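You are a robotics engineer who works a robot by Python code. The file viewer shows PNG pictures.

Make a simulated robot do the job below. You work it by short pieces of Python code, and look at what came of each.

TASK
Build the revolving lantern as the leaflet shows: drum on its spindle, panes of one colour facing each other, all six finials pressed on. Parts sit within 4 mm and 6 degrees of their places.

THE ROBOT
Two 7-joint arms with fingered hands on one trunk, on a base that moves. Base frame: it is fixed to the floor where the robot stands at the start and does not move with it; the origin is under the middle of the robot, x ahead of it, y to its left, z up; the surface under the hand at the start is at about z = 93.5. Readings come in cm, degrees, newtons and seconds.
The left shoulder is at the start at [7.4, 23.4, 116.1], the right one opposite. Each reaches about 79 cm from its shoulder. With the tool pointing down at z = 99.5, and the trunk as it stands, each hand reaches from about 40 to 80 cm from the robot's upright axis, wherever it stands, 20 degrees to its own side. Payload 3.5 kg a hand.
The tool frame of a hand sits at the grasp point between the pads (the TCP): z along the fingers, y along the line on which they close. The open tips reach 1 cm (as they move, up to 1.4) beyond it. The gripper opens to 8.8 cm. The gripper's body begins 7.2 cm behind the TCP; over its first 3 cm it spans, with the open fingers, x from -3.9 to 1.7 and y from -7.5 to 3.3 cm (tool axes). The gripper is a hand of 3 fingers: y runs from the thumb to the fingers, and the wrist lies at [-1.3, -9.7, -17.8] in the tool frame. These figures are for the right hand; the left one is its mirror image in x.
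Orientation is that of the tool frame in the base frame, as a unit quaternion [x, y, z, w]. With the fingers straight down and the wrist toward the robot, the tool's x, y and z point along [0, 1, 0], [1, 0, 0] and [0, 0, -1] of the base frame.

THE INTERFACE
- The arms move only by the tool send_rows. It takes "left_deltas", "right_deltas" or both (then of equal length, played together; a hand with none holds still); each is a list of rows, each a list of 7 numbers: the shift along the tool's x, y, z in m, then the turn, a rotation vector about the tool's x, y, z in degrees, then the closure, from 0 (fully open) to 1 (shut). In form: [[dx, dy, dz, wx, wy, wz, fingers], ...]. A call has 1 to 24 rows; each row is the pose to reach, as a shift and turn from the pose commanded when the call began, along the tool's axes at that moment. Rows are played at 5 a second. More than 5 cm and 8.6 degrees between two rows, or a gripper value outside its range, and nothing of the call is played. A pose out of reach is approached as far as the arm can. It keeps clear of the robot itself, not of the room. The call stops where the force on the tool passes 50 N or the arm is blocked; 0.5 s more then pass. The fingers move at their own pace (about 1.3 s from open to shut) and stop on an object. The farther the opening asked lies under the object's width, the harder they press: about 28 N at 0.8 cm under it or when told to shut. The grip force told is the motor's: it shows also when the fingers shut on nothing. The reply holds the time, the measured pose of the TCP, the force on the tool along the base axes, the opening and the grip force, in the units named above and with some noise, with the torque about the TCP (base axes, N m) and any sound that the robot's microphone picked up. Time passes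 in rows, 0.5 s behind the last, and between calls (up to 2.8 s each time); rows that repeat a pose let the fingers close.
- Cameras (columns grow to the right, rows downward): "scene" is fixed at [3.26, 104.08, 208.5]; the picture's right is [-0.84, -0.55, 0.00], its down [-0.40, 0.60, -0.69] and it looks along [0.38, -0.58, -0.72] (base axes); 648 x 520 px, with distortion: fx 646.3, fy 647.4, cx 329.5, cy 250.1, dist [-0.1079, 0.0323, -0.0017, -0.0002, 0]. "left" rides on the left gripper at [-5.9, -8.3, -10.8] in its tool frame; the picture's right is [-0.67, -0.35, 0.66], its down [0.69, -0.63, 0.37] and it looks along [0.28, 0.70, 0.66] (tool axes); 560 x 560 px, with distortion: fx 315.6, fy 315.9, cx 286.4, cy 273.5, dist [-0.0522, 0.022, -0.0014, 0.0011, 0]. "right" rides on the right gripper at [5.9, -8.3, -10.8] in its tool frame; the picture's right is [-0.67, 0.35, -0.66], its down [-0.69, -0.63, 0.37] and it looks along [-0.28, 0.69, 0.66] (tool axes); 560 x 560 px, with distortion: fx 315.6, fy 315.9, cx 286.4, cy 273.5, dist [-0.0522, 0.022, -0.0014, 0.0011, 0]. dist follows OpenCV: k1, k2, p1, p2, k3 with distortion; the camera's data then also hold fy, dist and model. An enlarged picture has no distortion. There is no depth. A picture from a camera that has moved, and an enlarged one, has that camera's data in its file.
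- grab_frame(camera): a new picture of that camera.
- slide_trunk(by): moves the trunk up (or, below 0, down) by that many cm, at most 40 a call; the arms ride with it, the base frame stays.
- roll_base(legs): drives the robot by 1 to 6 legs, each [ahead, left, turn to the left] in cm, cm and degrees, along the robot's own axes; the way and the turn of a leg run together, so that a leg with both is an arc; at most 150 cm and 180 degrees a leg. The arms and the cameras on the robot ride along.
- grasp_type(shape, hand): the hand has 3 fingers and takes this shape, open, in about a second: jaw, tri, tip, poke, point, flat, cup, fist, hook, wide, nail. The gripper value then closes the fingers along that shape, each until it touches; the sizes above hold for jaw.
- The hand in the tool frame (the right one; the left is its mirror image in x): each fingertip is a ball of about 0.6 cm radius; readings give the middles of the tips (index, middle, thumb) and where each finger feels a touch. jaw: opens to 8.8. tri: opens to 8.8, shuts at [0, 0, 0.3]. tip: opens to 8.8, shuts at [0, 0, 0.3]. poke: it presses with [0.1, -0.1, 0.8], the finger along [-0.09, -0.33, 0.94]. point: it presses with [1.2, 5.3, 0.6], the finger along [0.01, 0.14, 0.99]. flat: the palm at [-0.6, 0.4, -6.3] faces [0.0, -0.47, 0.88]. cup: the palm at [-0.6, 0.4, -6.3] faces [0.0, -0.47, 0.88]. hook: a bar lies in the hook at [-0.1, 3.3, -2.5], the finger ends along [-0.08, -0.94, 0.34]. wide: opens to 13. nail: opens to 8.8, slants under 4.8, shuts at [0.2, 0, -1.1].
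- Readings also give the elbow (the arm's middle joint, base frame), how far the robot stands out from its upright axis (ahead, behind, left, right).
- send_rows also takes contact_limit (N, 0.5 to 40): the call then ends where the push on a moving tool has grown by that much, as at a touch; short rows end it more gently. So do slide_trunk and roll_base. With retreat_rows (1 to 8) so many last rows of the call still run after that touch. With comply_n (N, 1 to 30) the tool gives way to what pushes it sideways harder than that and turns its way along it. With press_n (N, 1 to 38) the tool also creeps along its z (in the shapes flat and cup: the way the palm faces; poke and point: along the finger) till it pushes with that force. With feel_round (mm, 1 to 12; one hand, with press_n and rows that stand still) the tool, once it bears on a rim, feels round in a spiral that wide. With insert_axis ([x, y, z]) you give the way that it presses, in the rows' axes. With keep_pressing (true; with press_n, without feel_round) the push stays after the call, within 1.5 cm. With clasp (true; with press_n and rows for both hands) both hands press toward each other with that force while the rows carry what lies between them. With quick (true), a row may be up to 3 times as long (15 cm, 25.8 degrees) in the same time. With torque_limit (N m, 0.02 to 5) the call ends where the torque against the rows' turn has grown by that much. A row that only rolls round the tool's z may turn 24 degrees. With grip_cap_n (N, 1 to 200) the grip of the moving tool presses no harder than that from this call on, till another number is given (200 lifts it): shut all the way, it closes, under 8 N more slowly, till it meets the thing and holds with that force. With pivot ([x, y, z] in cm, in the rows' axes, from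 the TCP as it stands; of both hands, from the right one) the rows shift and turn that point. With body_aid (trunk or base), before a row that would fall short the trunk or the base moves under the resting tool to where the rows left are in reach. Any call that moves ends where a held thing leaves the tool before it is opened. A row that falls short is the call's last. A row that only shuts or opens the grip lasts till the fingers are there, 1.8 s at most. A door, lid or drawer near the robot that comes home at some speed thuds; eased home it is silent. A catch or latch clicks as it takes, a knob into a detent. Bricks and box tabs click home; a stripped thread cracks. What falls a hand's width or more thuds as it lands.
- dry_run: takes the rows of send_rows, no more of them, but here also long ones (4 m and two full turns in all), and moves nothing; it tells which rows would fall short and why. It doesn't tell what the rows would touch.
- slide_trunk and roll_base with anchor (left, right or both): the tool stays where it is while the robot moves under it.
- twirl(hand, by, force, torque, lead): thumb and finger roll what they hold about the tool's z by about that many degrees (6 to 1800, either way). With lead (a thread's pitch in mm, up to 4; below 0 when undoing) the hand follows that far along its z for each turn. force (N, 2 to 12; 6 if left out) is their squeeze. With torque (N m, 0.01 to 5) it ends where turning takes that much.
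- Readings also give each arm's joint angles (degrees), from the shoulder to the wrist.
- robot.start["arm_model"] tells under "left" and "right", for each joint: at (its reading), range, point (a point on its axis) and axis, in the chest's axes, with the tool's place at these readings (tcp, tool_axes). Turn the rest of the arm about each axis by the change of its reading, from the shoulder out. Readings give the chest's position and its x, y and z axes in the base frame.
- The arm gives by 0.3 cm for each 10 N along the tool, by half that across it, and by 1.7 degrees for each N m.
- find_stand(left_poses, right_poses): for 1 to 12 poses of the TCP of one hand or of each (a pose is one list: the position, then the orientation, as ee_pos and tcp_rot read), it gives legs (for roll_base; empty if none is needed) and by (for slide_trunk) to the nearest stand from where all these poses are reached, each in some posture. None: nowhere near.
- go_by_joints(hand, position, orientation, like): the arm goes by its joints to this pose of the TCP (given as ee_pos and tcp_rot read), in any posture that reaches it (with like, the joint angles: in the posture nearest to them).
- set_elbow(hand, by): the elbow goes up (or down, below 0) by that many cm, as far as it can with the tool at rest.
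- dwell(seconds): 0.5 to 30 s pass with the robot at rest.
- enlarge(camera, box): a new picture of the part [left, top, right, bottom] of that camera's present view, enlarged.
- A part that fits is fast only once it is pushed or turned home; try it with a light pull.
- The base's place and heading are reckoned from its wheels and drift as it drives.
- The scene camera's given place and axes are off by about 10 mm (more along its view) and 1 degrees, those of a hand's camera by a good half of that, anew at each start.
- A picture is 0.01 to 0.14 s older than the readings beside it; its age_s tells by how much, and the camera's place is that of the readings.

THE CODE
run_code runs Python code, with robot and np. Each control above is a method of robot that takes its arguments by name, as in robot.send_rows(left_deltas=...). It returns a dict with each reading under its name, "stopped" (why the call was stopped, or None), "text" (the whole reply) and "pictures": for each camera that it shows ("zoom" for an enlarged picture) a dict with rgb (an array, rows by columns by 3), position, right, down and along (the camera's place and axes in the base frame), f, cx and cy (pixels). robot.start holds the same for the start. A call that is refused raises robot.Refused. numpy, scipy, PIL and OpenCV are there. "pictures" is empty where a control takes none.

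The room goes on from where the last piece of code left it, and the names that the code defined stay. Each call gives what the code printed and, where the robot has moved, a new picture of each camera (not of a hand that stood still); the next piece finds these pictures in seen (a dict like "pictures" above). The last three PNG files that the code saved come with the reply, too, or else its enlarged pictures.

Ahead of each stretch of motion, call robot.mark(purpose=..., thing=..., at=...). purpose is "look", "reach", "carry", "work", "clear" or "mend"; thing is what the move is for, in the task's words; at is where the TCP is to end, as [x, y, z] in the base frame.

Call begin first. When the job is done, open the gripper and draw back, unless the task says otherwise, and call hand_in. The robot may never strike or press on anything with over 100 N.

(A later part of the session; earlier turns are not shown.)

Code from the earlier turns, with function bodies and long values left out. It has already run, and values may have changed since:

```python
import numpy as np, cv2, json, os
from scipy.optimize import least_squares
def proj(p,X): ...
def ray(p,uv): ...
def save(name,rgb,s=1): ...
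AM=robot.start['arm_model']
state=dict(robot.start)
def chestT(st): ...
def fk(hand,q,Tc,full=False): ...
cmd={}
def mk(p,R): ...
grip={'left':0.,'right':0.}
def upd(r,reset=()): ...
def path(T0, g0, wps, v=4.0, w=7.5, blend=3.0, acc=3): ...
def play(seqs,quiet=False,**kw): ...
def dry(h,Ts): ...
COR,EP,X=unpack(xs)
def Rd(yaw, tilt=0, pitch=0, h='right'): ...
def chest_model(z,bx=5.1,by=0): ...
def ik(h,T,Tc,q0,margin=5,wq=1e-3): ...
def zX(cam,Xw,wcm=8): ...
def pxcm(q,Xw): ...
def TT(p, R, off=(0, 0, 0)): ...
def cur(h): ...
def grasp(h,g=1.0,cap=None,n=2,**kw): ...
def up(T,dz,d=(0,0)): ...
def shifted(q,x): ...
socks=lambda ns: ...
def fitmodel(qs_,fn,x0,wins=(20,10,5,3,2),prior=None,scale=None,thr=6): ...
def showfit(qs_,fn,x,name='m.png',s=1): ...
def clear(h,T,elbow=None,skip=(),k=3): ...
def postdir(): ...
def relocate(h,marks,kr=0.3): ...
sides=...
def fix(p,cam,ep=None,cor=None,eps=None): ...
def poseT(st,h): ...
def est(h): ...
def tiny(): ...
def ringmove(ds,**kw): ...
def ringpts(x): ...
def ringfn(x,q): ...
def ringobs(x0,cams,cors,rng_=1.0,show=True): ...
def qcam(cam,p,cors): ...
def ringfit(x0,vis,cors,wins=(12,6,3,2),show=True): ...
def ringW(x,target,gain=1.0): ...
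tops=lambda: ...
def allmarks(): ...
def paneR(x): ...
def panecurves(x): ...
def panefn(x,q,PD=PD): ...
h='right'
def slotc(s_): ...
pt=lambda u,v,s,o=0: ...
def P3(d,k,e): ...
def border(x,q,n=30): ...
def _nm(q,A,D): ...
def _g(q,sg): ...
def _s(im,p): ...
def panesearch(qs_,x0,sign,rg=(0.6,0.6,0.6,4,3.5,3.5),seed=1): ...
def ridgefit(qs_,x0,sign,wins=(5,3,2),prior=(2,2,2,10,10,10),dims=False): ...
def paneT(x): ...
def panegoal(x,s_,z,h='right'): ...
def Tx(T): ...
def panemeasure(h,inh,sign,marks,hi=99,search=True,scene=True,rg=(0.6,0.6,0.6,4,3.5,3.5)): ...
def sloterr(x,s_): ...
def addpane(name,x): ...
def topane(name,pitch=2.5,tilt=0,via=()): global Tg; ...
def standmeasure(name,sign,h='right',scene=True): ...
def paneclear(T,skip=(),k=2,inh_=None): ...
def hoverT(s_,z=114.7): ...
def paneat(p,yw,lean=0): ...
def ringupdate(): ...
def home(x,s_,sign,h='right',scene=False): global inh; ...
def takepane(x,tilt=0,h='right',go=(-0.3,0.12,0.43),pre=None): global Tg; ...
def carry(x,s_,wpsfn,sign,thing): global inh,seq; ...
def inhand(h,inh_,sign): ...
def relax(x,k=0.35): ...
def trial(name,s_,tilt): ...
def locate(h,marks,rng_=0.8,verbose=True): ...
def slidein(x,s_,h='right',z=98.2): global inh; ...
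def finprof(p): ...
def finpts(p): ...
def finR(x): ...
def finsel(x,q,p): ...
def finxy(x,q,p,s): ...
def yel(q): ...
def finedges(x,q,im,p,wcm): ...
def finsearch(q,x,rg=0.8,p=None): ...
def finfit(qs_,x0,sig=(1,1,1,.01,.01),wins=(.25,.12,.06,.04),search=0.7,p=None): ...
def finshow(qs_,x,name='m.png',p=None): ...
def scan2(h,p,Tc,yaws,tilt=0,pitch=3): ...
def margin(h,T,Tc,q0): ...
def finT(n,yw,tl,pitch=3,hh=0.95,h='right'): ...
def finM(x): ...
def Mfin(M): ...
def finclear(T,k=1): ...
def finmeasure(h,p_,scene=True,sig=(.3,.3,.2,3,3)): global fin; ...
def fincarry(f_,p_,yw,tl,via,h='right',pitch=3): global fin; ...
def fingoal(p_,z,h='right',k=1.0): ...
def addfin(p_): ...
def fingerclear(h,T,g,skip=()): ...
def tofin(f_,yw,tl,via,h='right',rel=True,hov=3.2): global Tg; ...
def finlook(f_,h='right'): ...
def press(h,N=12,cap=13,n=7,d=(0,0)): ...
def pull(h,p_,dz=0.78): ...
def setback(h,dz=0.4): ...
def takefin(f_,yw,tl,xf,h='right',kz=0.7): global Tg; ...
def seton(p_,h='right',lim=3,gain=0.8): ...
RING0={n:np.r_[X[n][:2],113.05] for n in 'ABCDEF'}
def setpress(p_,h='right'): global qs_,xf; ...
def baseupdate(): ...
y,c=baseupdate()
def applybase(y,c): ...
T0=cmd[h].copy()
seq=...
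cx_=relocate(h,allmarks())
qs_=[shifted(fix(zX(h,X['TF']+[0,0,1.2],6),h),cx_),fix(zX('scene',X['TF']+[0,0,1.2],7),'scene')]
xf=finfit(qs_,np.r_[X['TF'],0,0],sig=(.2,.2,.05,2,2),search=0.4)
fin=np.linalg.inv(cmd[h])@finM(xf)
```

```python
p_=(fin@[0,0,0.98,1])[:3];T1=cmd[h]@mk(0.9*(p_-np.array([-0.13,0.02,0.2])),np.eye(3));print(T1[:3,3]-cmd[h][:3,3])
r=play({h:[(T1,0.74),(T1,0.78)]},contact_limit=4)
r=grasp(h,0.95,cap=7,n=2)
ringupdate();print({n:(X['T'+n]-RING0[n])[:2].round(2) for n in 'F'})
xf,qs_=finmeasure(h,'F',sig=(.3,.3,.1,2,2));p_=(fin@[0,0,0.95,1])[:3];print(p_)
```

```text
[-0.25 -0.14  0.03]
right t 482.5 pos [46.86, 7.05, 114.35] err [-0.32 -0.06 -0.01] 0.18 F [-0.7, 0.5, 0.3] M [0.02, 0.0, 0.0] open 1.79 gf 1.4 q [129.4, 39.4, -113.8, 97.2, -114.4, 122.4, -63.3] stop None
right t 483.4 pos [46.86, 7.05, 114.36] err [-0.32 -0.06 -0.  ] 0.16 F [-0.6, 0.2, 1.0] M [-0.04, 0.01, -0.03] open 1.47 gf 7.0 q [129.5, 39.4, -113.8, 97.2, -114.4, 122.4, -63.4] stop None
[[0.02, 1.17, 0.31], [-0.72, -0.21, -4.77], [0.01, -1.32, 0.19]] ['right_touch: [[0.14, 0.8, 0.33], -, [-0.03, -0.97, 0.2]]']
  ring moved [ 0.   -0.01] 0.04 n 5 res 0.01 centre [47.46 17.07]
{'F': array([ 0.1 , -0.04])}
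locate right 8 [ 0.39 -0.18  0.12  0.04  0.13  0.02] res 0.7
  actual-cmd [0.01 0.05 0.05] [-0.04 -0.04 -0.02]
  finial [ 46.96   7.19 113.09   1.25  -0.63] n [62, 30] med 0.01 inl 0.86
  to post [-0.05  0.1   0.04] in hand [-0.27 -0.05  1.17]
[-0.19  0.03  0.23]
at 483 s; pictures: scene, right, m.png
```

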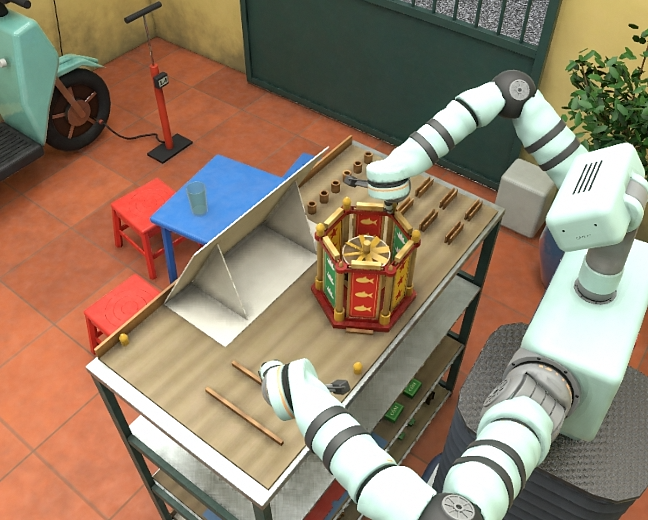

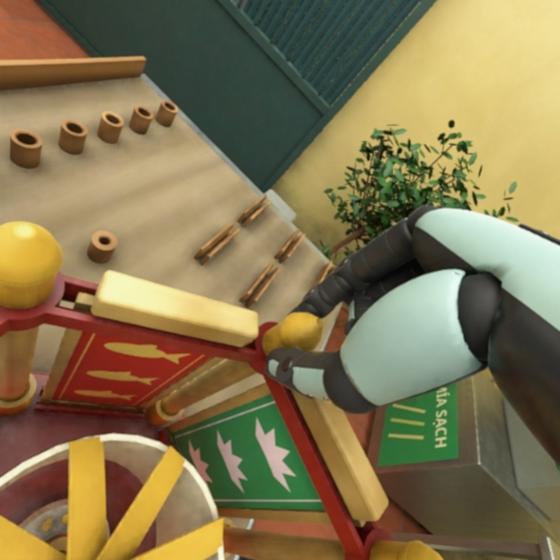

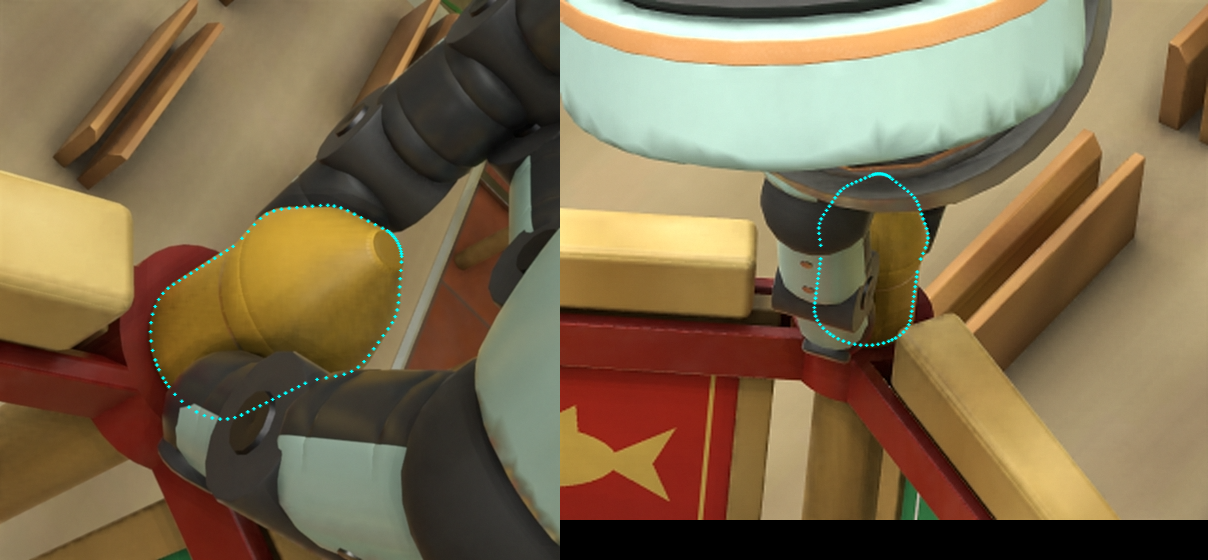

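```python
robot.mark(purpose='work',thing='finial',at=[47.0,7.1,114.0])
r=press(h,11,11,n=7,d=(-0.04,0))
ft=np.array(state[h+'_fingertips'])
if ft[0,1]-ft[2,1]>1.9 and state['right_force'][2]>6:
    r=pull(h,'F',0.85)
```

```text
right t 485.0 pos [46.83, 7.29, 113.85] err [0. 0. 0.] 0.0 F [0.7, -0.2, 11.1] M [-0.01, -0.04, -0.04] open 1.42 gf 10.9 q [128.7, 39.3, -113.6, 97.3, -114.6, 121.8, -62.4] stop None
dz -0.56 [[0.03, 1.05, 0.34], [-0.71, -0.15, -5.01], [0.1, -1.13, 0.08]] ['right_mean force: [0.15, -0.07, 7.19]', 'right_touch: [[0.12, 0.72, 0.27], -, [0.0, -0.86, 0.37]]']
right t 486.6 pos [46.8, 7.25, 114.39] err [-0.03 -0.04 -0.31] 0.28 F [-0.3, -0.8, -0.2] M [0.04, -0.02, 0.01] open 1.3 gf 8.0 q [129.6, 39.5, -113.8, 97.5, -114.2, 122.3, -63.1] stop None
[[0.03, 1.05, 0.34], [-0.71, -0.15, -5.01], [-0.1, -1.14, 0.21]] ['right_mean force: [-0.08, -0.24, -0.24]']
at 487 s; pictures: scene, a.png
```

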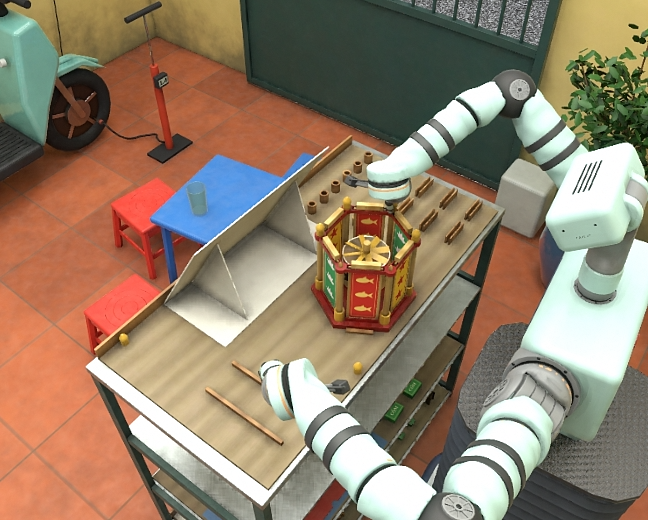

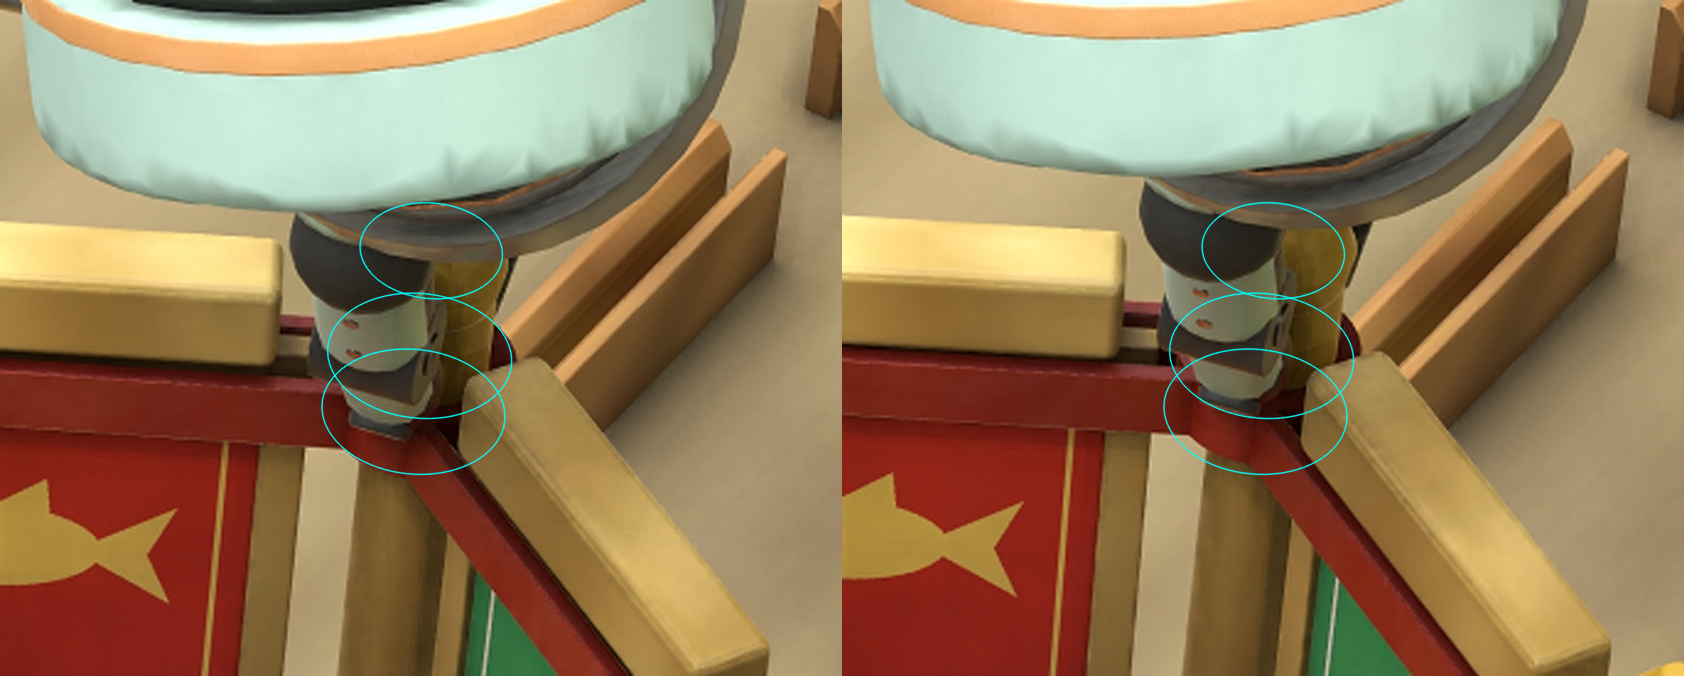

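```python
yl=list(range(110,-70,-15));print(yl)
def scanL(p,Tc,tl,mg=5):
    out={};i0=int(np.argmin(abs(np.array(yl)-20)))
    for rng in (range(i0,len(yl)),range(i0,-1,-1)):
        q=np.array([85,45,-70,90,110,-70,115.])
        for i in rng:
            q2,e=ik('left',mk(p,Rd(yl[i],tl,3,'left')),Tc,q,margin=mg)
            if e<0.15: q=q2
            out[i]=e<0.15
    return ''.join('#' if out[i] else '.' for i in range(len(yl)))
print(state['left_joint angles'])
Tc=chestT(state)
for tl in (0,8,16,24): print('now tilt',tl,'f4',scanL(np.r_[X['f4'][:2],95.7],Tc,tl),'C',scanL(np.r_[X['C'][:2],116],Tc,tl),'D',scanL(np.r_[X['D'][:2],116],Tc,tl))
for bx,by,cz in ((5.2,21.7,108),(5.2,21.7,120),(5.2,21.7,132),(5.9,31,108),(5.9,31,120)):
    Tc=chest_model(cz,bx,by)
    for tl in (30,38): print(bx,by,cz,'tilt',tl,'f1',scanL(np.r_[X['f1'][:2],95.7],Tc,tl),'C',scanL(np.r_[X['C'][:2],116],Tc,tl),'D',scanL(np.r_[X['D'][:2],116],Tc,tl))
```

```text
[110, 95, 80, 65, 50, 35, 20, 5, -10, -25, -40, -55]
[25.3, 115.3, -21.4, 117.6, 130.9, -49.7, 4.1]
now tilt 0 f4 ......###### C ...######### D ....########
now tilt 8 f4 ...######### C ...######### D ...#########
now tilt 16 f4 ..####..#### C ...######### D .....#######
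now tilt 24 f4 ..###...#### C ....######## D .......#####
5.2 21.7 108 tilt 30 f1 ..####...... C .....####### D ......######
5.2 21.7 108 tilt 38 f1 ..####...... C ......###### D .......#####
5.2 21.7 120 tilt 30 f1 ............ C ......###### D .........###
5.2 21.7 120 tilt 38 f1 ............ C ......###### D .........###
5.2 21.7 132 tilt 30 f1 ............ C ...######### D .....#..####
5.2 21.7 132 tilt 38 f1 ............ C ...######### D ....##..####
5.9 31 108 tilt 30 f1 ..######.... C ......###### D .......#####
5.9 31 108 tilt 38 f1 ..#####..... C ......###### D .......#####
5.9 31 120 tilt 30 f1 ....##...... C .......##### D ........####
5.9 31 120 tilt 38 f1 ...###...... C .......##### D ........####
at 487 s; pictures: none, as the robot has not moved
```

```python
r=setback('right',0.5)
addfin('F')
upd(robot.grasp_type(shape='tip',hand='left'));grip['left']=0.0;cmd['left']=poseT(state,'left')
FOL=np.array([0.0,0.05,0.25])
for yw_,tl in ((20,0),(20,6),(10,4)):
  for yc in (66,72,78):
    Tg=finT('f4',yw_,tl,h='left');Th=TT(np.r_[X['TC'][:2],115.9],Rd(yc,tl,3,'left'),FOL)
    Ts=[up(Tg,9,(1,4)),up(Tg,3),Tg,up(Tg,10),mk([40,33,118],Rd(35,tl,3,'left')),up(Th,1.6,(-2,1)),Th,up(Th,-2.2)]
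    print(yw_,tl,yc,dry('left',Ts).split('\n')[0],clear('left',Tg,k=1),clear('left',Ts[-1],k=1))
```

```text
right t 487.3 pos [46.84, 7.08, 113.96] err [ 0.04 -0.17  0.07] 0.26 F [0.3, -0.2, 1.9] M [0.0, 0.03, -0.04] open 1.32 gf 8.0 q [129.1, 39.4, -113.8, 97.5, -114.4, 122.0, -62.6] stop None
20 0 66 left hand would fall short: row 6, 7, 8 (row 6: the arm would meet the other arm; short by 5.9 cm and 24.0 degrees; the last pose is in reach with the trunk moved by 10.0 cm; with body_aid the robot looks for a place from which the rows are in reach) [(6.5, 'cam', 'postD')] [(4.2, 'thumbbase', 'pCD')]
20 0 72 left hand would fall short: row 6, 7, 8 (row 6: the arm would meet the other arm; short by 6.1 cm and 29.0 degrees; the last pose is in reach with the trunk moved by -15.0 cm; with body_aid the robot looks for a place from which the rows are in reach) [(6.5, 'cam', 'postD')] [(4.3, 'thumbbase', 'pCD')]
20 0 78 left hand would fall short: row 6, 7, 8 (row 6: the arm would meet the other arm; short by 6.3 cm and 35.0 degrees; the last pose is in reach with the trunk moved by -15.0 cm; with body_aid the robot looks for a place from which the rows are in reach) [(6.5, 'cam', 'postD')] [(4.4, 'thumbbase', 'pCD')]
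20 6 66 left hand would fall short: row 2, 3, 4, 5, 6, 7, 8 (row 2: joint 1, 2 at its end (1 is at the shoulder); short by 6.9 cm and 0.0 degrees; the last pose is in reach with the trunk moved by 10.0 cm; with body_aid the robot looks for a place from which the rows are in reach) [(7.4, 'cam', 'postD')] [(4.0, 'thumbbase', 'pCD')]
20 6 72 left hand would fall short: row 2, 3, 4, 5, 6, 7, 8 (row 2: joint 1, 2 at its end (1 is at the shoulder); short by 6.9 cm and 0.0 degrees; the last pose is in reach with the trunk moved by 10.0 cm; with body_aid the robot looks for a place from which the rows are in reach) [(7.4, 'cam', 'postD')] [(4.1, 'thumbbase', 'pCD')]
20 6 78 left hand would fall short: row 2, 3, 4, 5, 6, 7, 8 (row 2: joint 1, 2 at its end (1 is at the shoulder); short by 6.9 cm and 0.0 degrees; the last pose is in reach with the trunk moved by -15.0 cm; with body_aid the robot looks for a place from which the rows are in reach) [(7.4, 'cam', 'postD')] [(4.2, 'thumbbase', 'pCD')]
10 4 66 left hand would fall short: row 2, 3, 4, 5, 6, 7, 8 (row 2: joint 1, 2 at its end (1 is at the shoulder); short by 5.6 cm and 0.0 degrees; the last pose is in reach with the trunk moved by 10.0 cm; with body_aid the robot looks for a place from which the rows are in reach) [(9.0, 'cam', 'postD')] [(4.1, 'thumbbase', 'pCD')]
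10 4 72 left hand would fall short: row 2, 3, 4, 5, 6, 7, 8 (row 2: joint 1, 2 at its end (1 is at the shoulder); short by 5.6 cm and 0.0 degrees; the last pose is in reach with the trunk moved by 10.0 cm; with body_aid the robot looks for a place from which the rows are in reach) [(9.0, 'cam', 'postD')] [(4.2, 'thumbbase', 'pCD')]
10 4 78 left hand would fall short: row 2, 3, 4, 5, 6, 7, 8 (row 2: joint 1, 2 at its end (1 is at the shoulder); short by 5.6 cm and 0.0 degrees; the last pose is in reach with the trunk moved by -15.0 cm; with body_aid the robot looks for a place from which the rows are in reach) [(9.0, 'cam', 'postD')] [(4.3, 'thumbbase', 'pCD')]
at 488 s; pictures: scene, right, left
```

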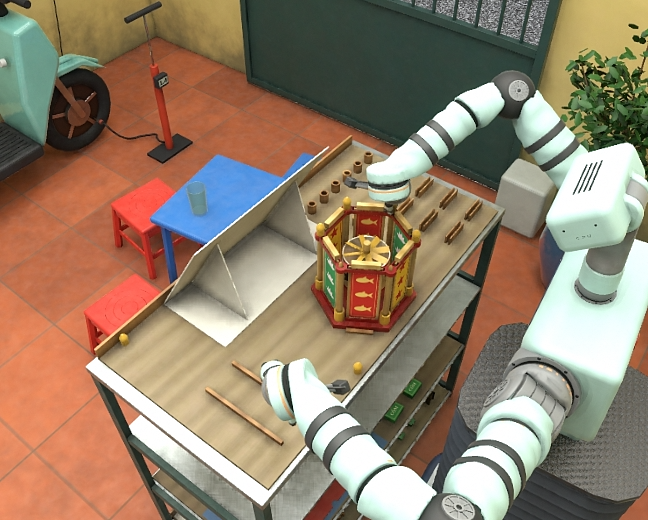

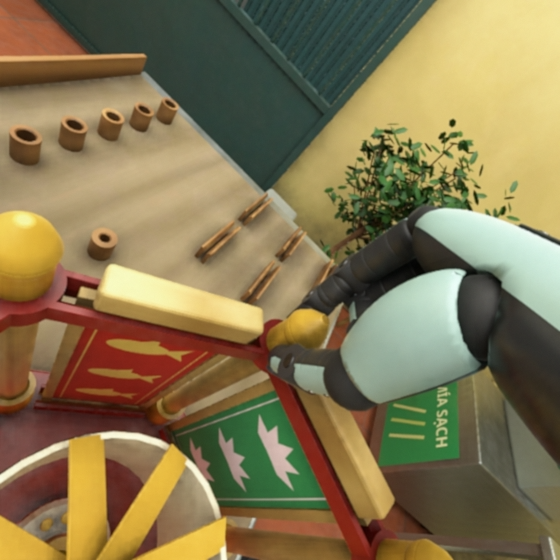

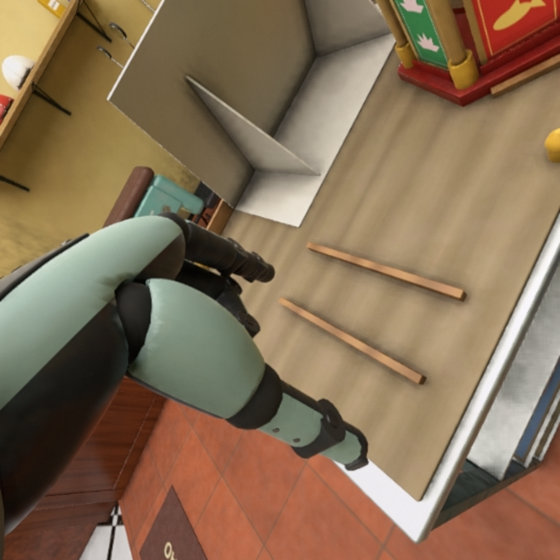

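```python
h='right';T0=cmd[h].copy();Tp=mk([36,-24,127],Rd(-35,0,0))
seq=[(T0,0.78),(T0,0.72),(T0,0.70)]+path(T0,0.70,[(up(T0,6.5),0.66),(Tp,0.62)],v=4,w=7,blend=3)
print(min(fingerclear(h,T,g) for T,g in seq[6:]));d=dry(h,[T for T,g in seq[3:]]).split('\n')[0];print(d)
if d.startswith('every'):
    robot.mark(purpose='clear',thing='finial',at=[36,-24,127])
    r=play({h:seq})
print(AM['left']['range'],AM['left']['at'],state['left_joint angles'])
for yw_,tl in ((20,0),(10,0),(0,0),(25,6),(30,0)):
  for yc in (66,76):
    Tg=finT('f4',yw_,tl,h='left');Th=TT(np.r_[X['TC'][:2],115.9],Rd(yc,tl,3,'left'),FOL)
    Ts=[up(Tg,9,(1,4)),up(Tg,3),Tg,up(Tg,10),mk([40,33,118],Rd(35,tl,3,'left')),up(Th,1.6,(-2,1)),Th,up(Th,-2.2)]
    print(yw_,tl,yc,dry('left',Ts).split('\n')[0][:230])
qR=fix(zX('right',cur('right')[:3,3]+cur('right')[:3,:3]@[0,0,-1],9),'right');TR=cur('right');ftR=np.array(state['right_fingertips']);save('a.png',qR['rgb'],1.6)
```

```text
(4.5, 'finF')
every row is in reach
right t 493.4 pos [36.15, -23.97, 127.07] err [ 0.07  0.08 -0.06] 0.37 F [0.7, 0.5, -1.0] M [-0.03, 0.01, -0.01] open 3.39 gf 0.1 q [148.8, 117.5, -110.9, 118.8, -139.4, 121.6, -163.9] stop None
[[-66.0, 170.0], [-23.0, 147.0], [-147.0, 147.0], [2.0, 144.0], [-164.0, 164.0], [-164.0, 164.0], [-172.0, 172.0]] [93.05, 86.93, -39.67, 104.37, 129.24, -118.23, 81.15] [24.9, 114.2, -21.0, 117.3, 129.9, -50.2, 4.7]
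20 0 66 every row is in reach
20 0 76 every row is in reach
10 0 66 every row is in reach
10 0 76 every row is in reach
0 0 66 every row is in reach
0 0 76 every row is in reach
25 6 66 left hand would fall short: row 1, 2, 3, 4, 5, 6, 7, 8 (row 1: joint 1, 2 at its end (1 is at the shoulder); short by 0.5 cm and 1.0 degrees; another posture of the arm reaches the last pose; with body_aid the robot looks for a pl
25 6 76 left hand would fall short: row 1, 2, 3, 4, 5, 6, 7, 8 (row 1: joint 1, 2 at its end (1 is at the shoulder); short by 0.5 cm and 1.0 degrees; another posture of the arm reaches the last pose; with body_aid the robot looks for a pl
30 0 66 left hand would fall short: row 2, 3, 4 (row 2: joint 7 at its end (1 is at the shoulder); short by 4.6 cm and 0.0 degrees; another posture of the arm reaches the last pose; with body_aid the robot looks for a place from which the
30 0 76 left hand would fall short: row 2, 3, 4 (row 2: joint 7 at its end (1 is at the shoulder); short by 4.6 cm and 0.0 degrees; another posture of the arm reaches the last pose; with body_aid the robot looks for a place from which the
at 493 s; pictures: scene, right, left, a.png
```

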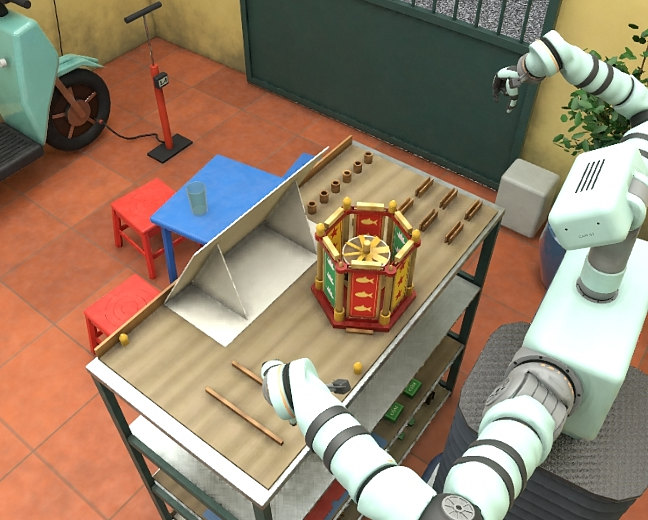

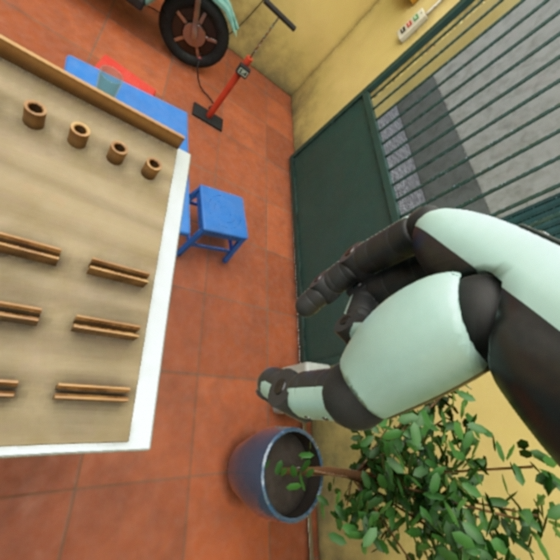

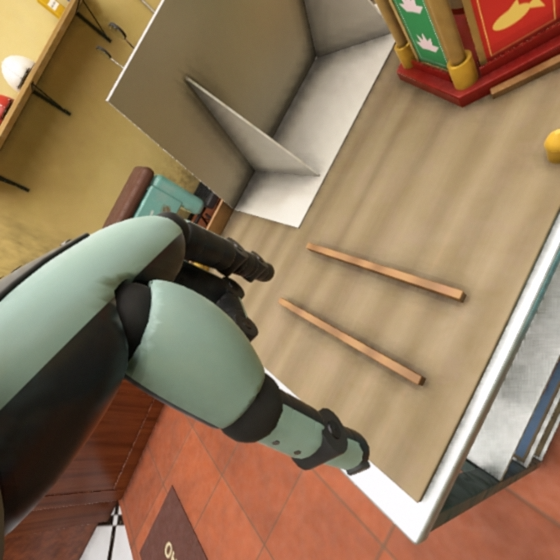

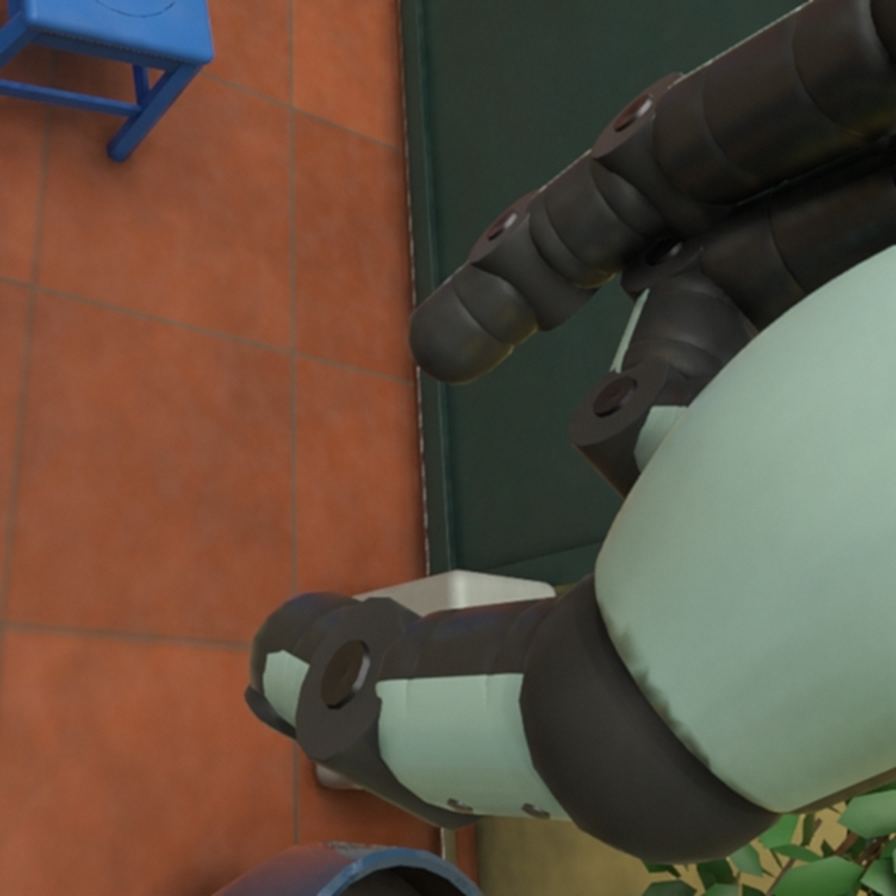

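```python
Tc=chestT(state)
def trace(h,Ts,q=None,Tc=None,v=2.5,every=3):
    Tc=chestT(state) if Tc is None else Tc;q=np.array(state[h+'_joint angles'] if q is None else q,float)
    seq=path(Ts[0],0,[(T,0) for T in Ts[1:]],v=v,w=5,acc=1);mx=0
    for i,(T,g) in enumerate(seq):
        q2,e=ik(h,T,Tc,q,margin=1,wq=3e-3);mx=max(mx,abs(q2-q).max());q=q2
        if i%every==0 or i==len(seq)-1: print('  ',T[:3,3].round(0),q.round().astype(int),round(e,2),'elbow',fk(h,q,Tc,True)[1][3].round(0))
    print('  max step',round(mx,1));return q
for yw_ in (10,-10):
    Tg=finT('f4',yw_,0,h='left');Th=TT(np.r_[X['TC'][:2],115.9],Rd(74,0,3,'left'),FOL);print(yw_)
    trace('left',[cmd['left'],up(Tg,9,(1,4)),Tg,up(Tg,10),mk([40,33,118],Rd(35,0,3,'left')),Th])
```

```text
10
   [ 41.  56. 111.] [ 25 111 -20 123 117 -50  22] 0.0 elbow [  7.  74. 133.]
   [ 40.  50. 109.] [ 38  94 -26 137  90 -75  73] 0.0 elbow [ 12.  75. 126.]
   [ 39.  43. 106.] [  42   62  -29  143   92 -127  116] 0.04 elbow [ 21.  69. 113.]
   [ 38.  38. 101.] [  41   45  -39  142   89 -151  138] 0.0 elbow [ 23.  63. 106.]
   [38. 36. 97.] [  37   40  -46  139   76 -147  135] 0.0 elbow [ 22.  61. 104.]
   [ 38.  36. 104.] [  57   49  -50  142  104 -153  157] 0.0 elbow [ 28.  63. 113.]
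   [ 39.  35. 111.] [  90   55  -66  137  120 -142  171] 0.0 elbow [ 31.  61. 128.]
   [ 40.  33. 117.] [ 120   54  -87  125  130 -125  171] 0.0 elbow [ 29.  56. 140.]
   [ 43.  31. 117.] [ 133   43 -105  111  135 -113  171] 0.0 elbow [ 27.  49. 145.]
   [ 46.  28. 117.] [ 138   30 -116   94  145 -108  171] 0.0 elbow [ 27.  42. 146.]
   [ 48.  27. 116.] [ 139   21 -123   81  156 -109  171] 0.0 elbow [ 27.  38. 145.]
  max step 28.6
-10
   [ 41.  56. 111.] [ 25 111 -20 122 119 -51  18] 0.0 elbow [  7.  74. 133.]
   [ 40.  49. 109.] [ 36  95 -25 135  94 -67  58] 0.0 elbow [ 11.  75. 126.]
   [ 39.  42. 106.] [ 48  78 -38 143  82 -91  90] 0.0 elbow [ 18.  72. 120.]
   [ 38.  38. 100.] [  36   54  -36  142   73 -115   99] 0.0 elbow [ 20.  67. 108.]
   [38. 36. 98.] [  35   49  -42  141   66 -116  100] 0.0 elbow [ 21.  65. 106.]
   [ 38.  36. 105.] [  36   31  -22  143  100 -161  118] 0.07 elbow [ 23.  58. 102.]
   [ 38.  35. 110.] [  63   48  -41  141  117 -157  153] 0.0 elbow [ 29.  62. 116.]
   [ 39.  34. 114.] [  89   54  -60  135  127 -148  171] 0.0 elbow [ 31.  60. 128.]
   [ 40.  33. 117.] [ 118   54  -85  126  130 -127  171] 0.0 elbow [ 29.  56. 140.]
   [ 43.  31. 117.] [ 133   43 -104  112  134 -113  171] 0.0 elbow [ 27.  49. 145.]
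   [ 46.  29. 117.] [ 138   30 -116   95  145 -108  171] 0.0 elbow [ 27.  42. 146.]
   [ 48.  27. 116.] [ 139   21 -123   81  156 -109  171] 0.0 elbow [ 27.  38. 145.]
  max step 21.6
at 493 s; pictures: none, as the robot has not moved
```

```python
print(AM['right']['at'],AM['left']['axis'],AM['right']['axis'])
for yc in (60,68,76,87):
    T=TT(np.r_[X['TC'][:2],114.2],Rd(yc,0,3,'left'),FOL);out=[]
    for q0_ in ([125,25,-105,85,125,-125,120],[139,21,-123,81,156,-109,160],[90,20,-60,85,125,-140,150]):
        m,q_=margin('left',T,Tc,np.array(q0_,float));out.append((m,np.round(q_).astype(int).tolist()))
    print(yc,out)
```

```text
[136.81, 63.42, -74.91, 113.33, -116.26, 113.38, -136.32] [[0.0009, -0.9551, -0.2963], [-0.0558, -0.2959, 0.9536], [-0.3449, -0.8906, -0.2965], [0.7568, -0.077, -0.6491], [-0.4523, 0.6553, -0.605], [-0.9573, -0.1341, -0.2563], [-0.7108, -0.0006, 0.7034]] [[-0.0007, -0.9556, 0.2948], [0.7309, -0.2017, -0.652], [0.4716, -0.5413, 0.6961], [-0.8341, -0.0179, 0.5513], [0.0758, 0.9863, 0.1466], [-0.0668, 0.6275, -0.7757], [0.71, 0.0021, -0.7042]]
60 [(15, [143, 22, -127, 90, 145, -92, 157]), (15, [143, 22, -127, 90, 145, -92, 157]), (15, [143, 22, -127, 90, 145, -92, 157])]
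68 [(10, [142, 19, -129, 86, 152, -97, 162]), (10, [142, 19, -129, 86, 152, -97, 162]), (10, [142, 19, -129, 86, 152, -97, 162])]
76 [(3, [140, 18, -128, 81, 158, -104, 169]), (3, [140, 18, -128, 81, 158, -104, 169]), (3, [140, 18, -128, 81, 158, -104, 169])]
87 [(-1, [125, 25, -105, 85, 125, -125, 120]), (-1, [139, 21, -123, 81, 156, -109, 160]), (-1, [90, 20, -60, 85, 125, -140, 150])]
at 493 s; pictures: none, as the robot has not moved
```

```python
h='left'
q=fix(zX('scene',X['f4']-[0,0,1.5],7),'scene');x4=finfit([q],np.r_[X['f4'][:2],94.5,0,0],sig=(1,1,.01,.01,.01));X['f4'][:2]=x4[:2]
Tg=finT('f4',-8,0,h='left')
seq=path(cmd[h],0.0,[(up(Tg,8,(1.2,4)),0.55),(up(Tg,5),0.62),(up(Tg,3.2),0.62)],v=3.2,w=6,blend=3)
print(len(seq),min(clear(h,T,k=1)[0] for T,g in seq));d=dry(h,[T for T,g in seq]+[Tg]).split('\n')[0];print(d)
if d.startswith('every'):
    robot.mark(purpose='reach',thing='finial',at=Tg[:3,3].round(1).tolist())
    r=play({h:seq});print(state['left_elbow'])
    xf=finlook('f4','left')
    TL=cur(h);qL_=fix(zX(h,TL[:3,3]+TL[:3,:3]@[0,0,-1],9),h);ftL=np.array(state['left_fingertips']);save('a.png',qL_['rgb'],1.6);print(ftL,ftR)
```

```text
finial [37.86 36.02 94.5   0.    0.  ] n [60] med 0.008 inl 1.0
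11 (9.5, 'knuckle', 'pCD')
every row is in reach
left t 496.7 pos [37.77, 35.89, 98.81] err [-0.11 -0.08 -0.22] 0.32 F [-0.1, 0.7, 0.0] M [0.01, 0.03, 0.04] open 3.28 gf 0.0 q [33.8, 44.8, -37.2, 142.5, 70.2, -125.5, 103.4] stop None
[20.46, 63.81, 103.71]
locate left 2 [-0.05 -0.13  0.17 -0.02  0.01  0.01] res 0.2
  actual-cmd [-0.06 -0.33 -0.12] [-0.06 -0.01 -0.15]
  finial [37.86 35.95 94.51 -0.    0.  ] n [38] med 0.006 inl 0.87
  moved [-0.01 -0.07]
[[-0.02  2.21  0.25]
 [ 0.85 -0.31 -3.86]
 [-0.02 -2.34  0.35]] [[-0.03  2.2   0.29]
 [-0.71 -0.35 -4.  ]
 [-0.1  -2.25  0.16]]
at 497 s; pictures: scene, left, m.png, a.png
```

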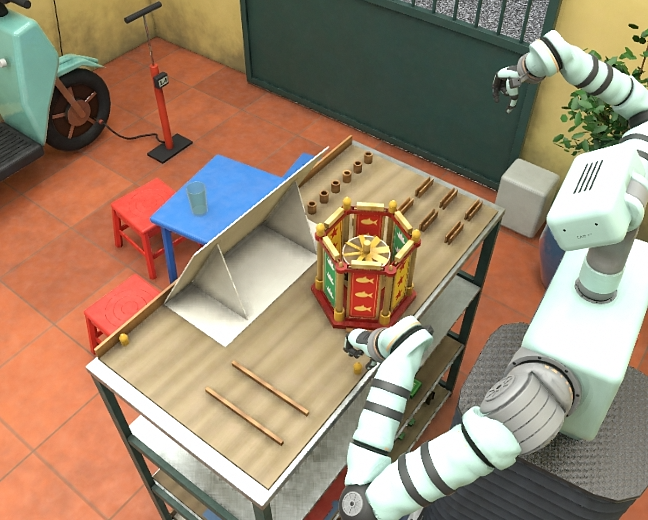

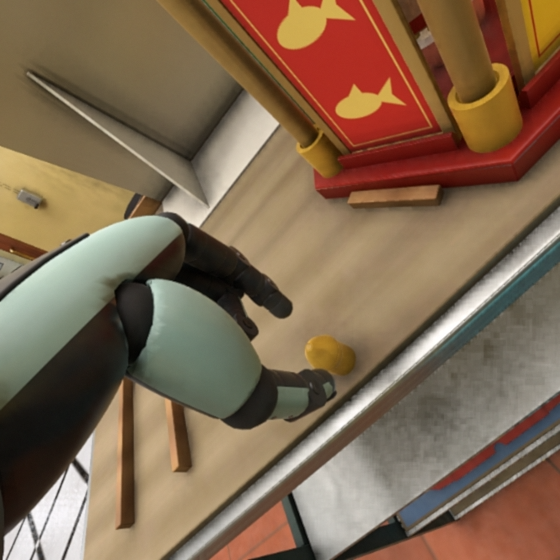

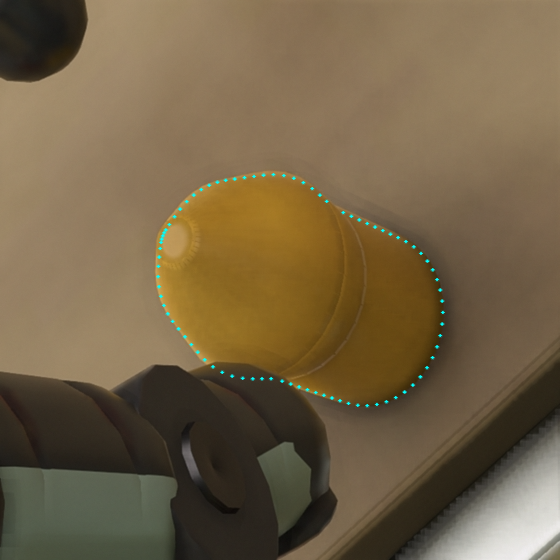

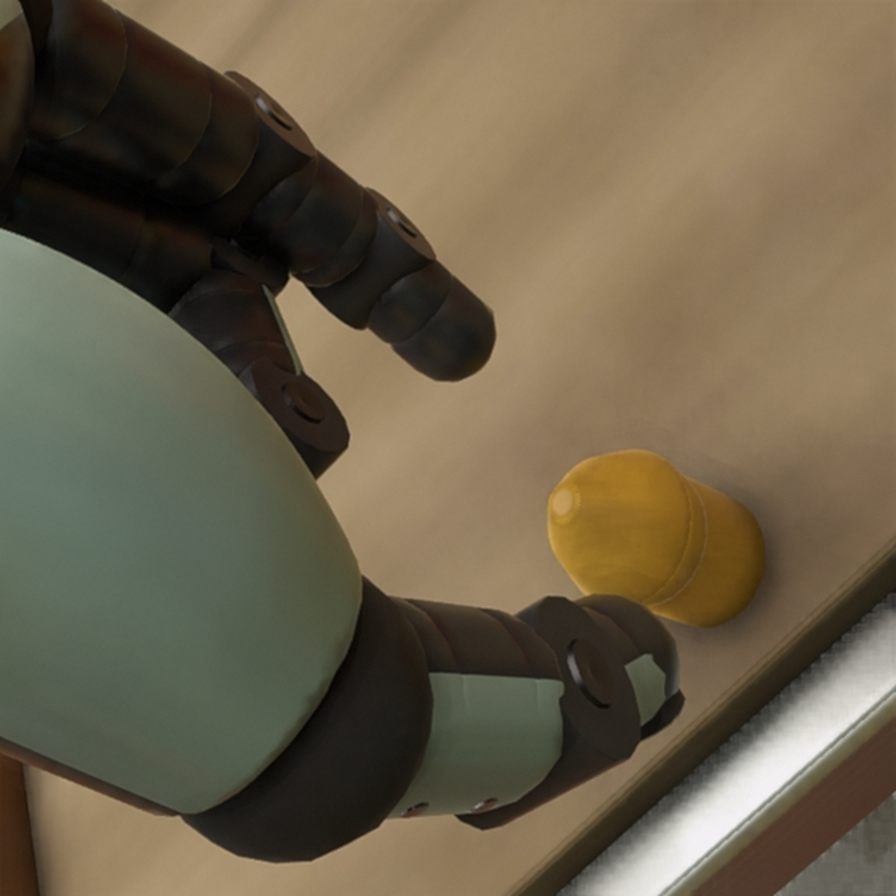

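```python
pR=[(344,674),(502,224),(632,112),(614,395),(459,804),(536,809)];pL=[(591,673),(402,221),(273,110),(303,401),(484,803),(416,808)]
P0=np.array([(0.75,-2.9,-0.9),(0.65,2.7,-1.0),(0.7,3.3,-3.2),(-0.1,-0.3,-3),(0,-4.0,-2.4),(0,-4.3,-3.2)])
PR=[]
for uv,p in zip(pR,P0):
    v=ray(qR,np.array([pt(*uv,1.6)]))[0];v/=np.linalg.norm(v);c=qR['position'];w=TR[:3,:3]@p+TR[:3,3];PR.append(TR[:3,:3].T@(c+v*((w-c)@v)-TR[:3,3]))
PR=np.array(PR);print(PR.round(2))
def f(d): return np.concatenate([(proj(qL_,TL[:3,:3]@(p*[-1,1,1]+d)+TL[:3,3])[0]-pt(*uv,1.6))/pxcm(qL_,TL[:3,3]) for p,uv in zip(PR,pL)]+[d*.05])
o=least_squares(f,np.zeros(3));print('left minus mirrored right',o.x,o.fun.round(2))
FOL=np.array([0.13,0.05,0.2])+o.x;print(FOL)
q=zX('scene',X['f4']+[0,0,0],10);save('a.png',q['rgb'],1.3)
```

```text
[[ 0.2  -2.88 -1.25]
 [ 0.57  2.8  -1.16]
 [ 0.83  3.31 -3.13]
 [-0.06 -0.1  -3.19]
 [-0.27 -3.87 -2.68]
 [-0.2  -4.   -3.56]]
left minus mirrored right [-0.15 -0.07  0.11] [-0.08  0.02  0.05 -0.01  0.08 -0.01  0.08 -0.06 -0.03  0.02 -0.05  0.02 -0.01 -0.    0.01]
[-0.02 -0.02  0.31]
at 497 s; pictures: a.png
```

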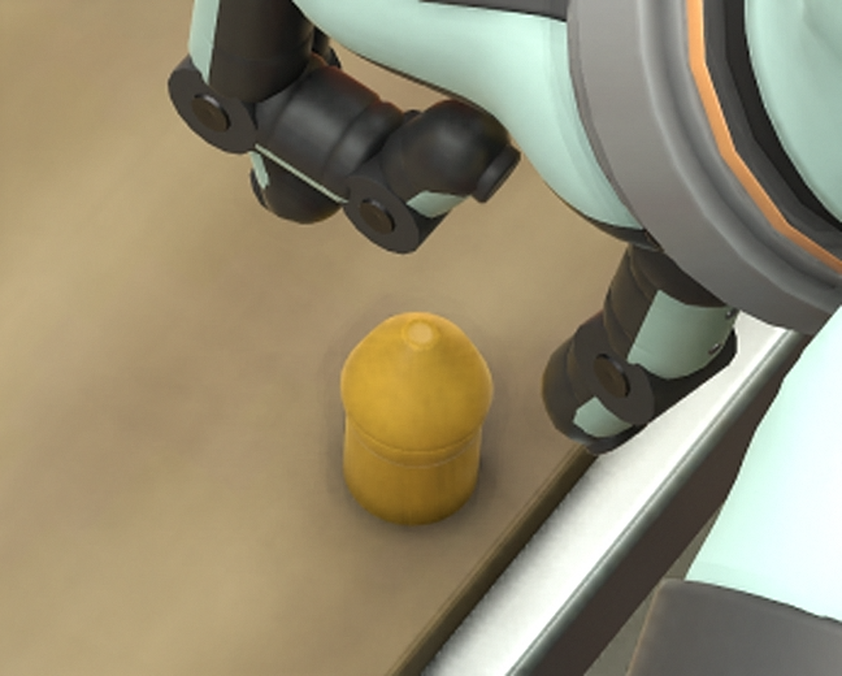

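```python
FOL=np.array([0.02,0.02,0.28])
ok=takefin('f4',-8,0,xf,h='left');print(ok)
cx_=relocate(h,allmarks());qf=shifted(fix(zX(h,X['f4']-[0,0,1.5],6),h),cx_)
x_=finfit([qf],xf,sig=(.3,.3,.1,2,2),search=0.4);finshow([qf],x_);print((np.linalg.inv(cmd[h])@finM(x_)@[0,0,.95,1])[:3])
```

```text
left t 498.3 pos [38.17, 36.16, 95.87] err [0.27 0.28 0.01] 0.39 F [0.8, -0.7, 0.0] M [0.02, -0.03, 0.0] open 2.93 gf 0.0 q [29.3, 44.9, -39.2, 140.3, 60.6, -117.4, 97.0] stop None
left t 499.6 pos [38.18, 36.16, 95.87] err [0.28 0.28 0.01] 0.39 F [0.8, -0.3, -0.7] M [0.0, -0.02, 0.0] open 1.48 gf 7.1 q [29.3, 44.9, -39.1, 140.3, 60.6, -117.4, 97.1] stop None
[[-0.07, 1.15, 0.33], [0.84, -0.35, -4.42], [0.04, -1.21, 0.15]] ['left_touch: [[-0.09, 0.85, 0.27], -, [-0.08, -0.79, 0.21]]']
True
locate left 1 [-0.   -0.14  0.07 -0.01 -0.01 -0.01] res 0.0
  actual-cmd [0.03 0.07 0.13] [ 0.   -0.09 -0.08]
  finial [37.9  35.93 94.52 -0.15  0.27] n [26] med 0.007 inl 0.85
[-0.06  0.05  0.4 ]
at 500 s; pictures: scene, left, m.png
```

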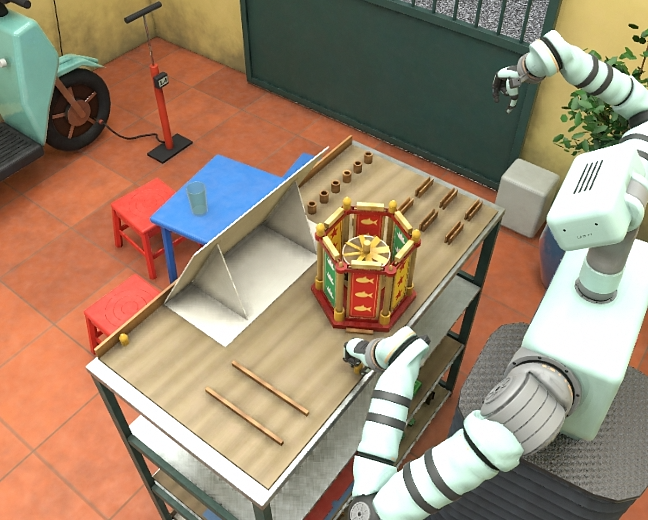

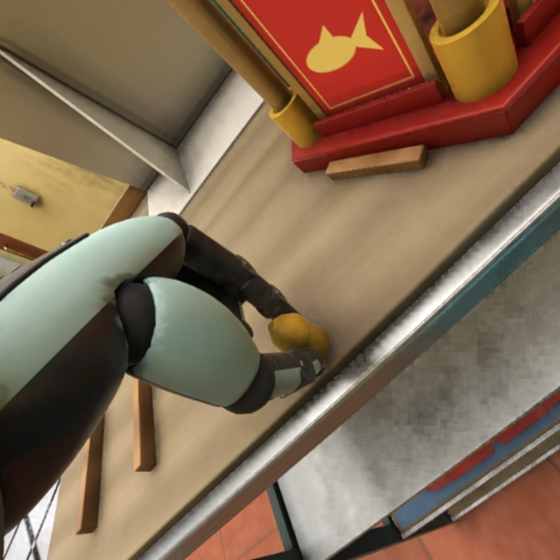

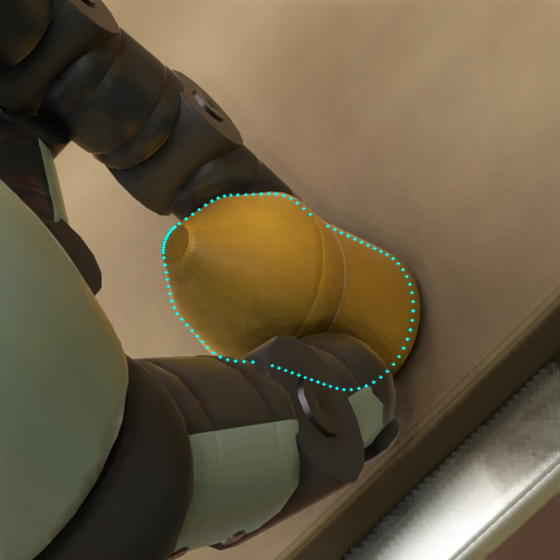

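```python
ringupdate()
r=fincarry('f4','C',69,0,[([43.5,39,109],8),([45.5,33,118.2],48)],h='left')
if r and not r['stopped']:
    print([l for l in r['text'].split('\n') if 'reach' in l],state['left_elbow']);xf,qs_=finmeasure('left','C')
```

```text
ring moved [-0.04 -0.  ] -0.05 n 6 res 0.01 centre [47.42 17.07]
17 hand (6.5, 'thumbbase', 'pCD') finial [10.9, 10.9, 11.0, 11.1, 10.9, 10.6, 9.6, 8.6, 7.6, 6.8, 6.0, 5.4, 4.3, 2.9, 1.9, 0.9, -0.1]
every row is in reach
left t 503.5 pos [48.03, 27.32, 116.46] err [0.12 0.31 0.02] 0.29 F [-0.1, -0.4, 0.0] M [0.01, 0.0, 0.02] open 1.13 gf 3.7 q [136.8, 25.9, -116.6, 85.8, 149.7, -112.2, 173.0] stop None
[[-0.02, 1.27, 0.39], [0.62, -0.29, -4.79], [0.04, -1.21, 0.15]]
[] [28.28, 40.28, 144.42]
locate left 4 [ 0.18 -0.09  0.04  0.03  0.2  -0.01] res 1.0
  actual-cmd [ 0.24  0.1  -0.04] [ 0.12 -0.3   0.11]
  finial [ 48.2   27.11 114.82  -1.08  -0.13] n [36, 32] med 0.009 inl 0.82
  to post [0.31 0.05 1.78] in hand [-0.14 -0.07  1.44]
at 504 s; pictures: scene, left, m.png
```

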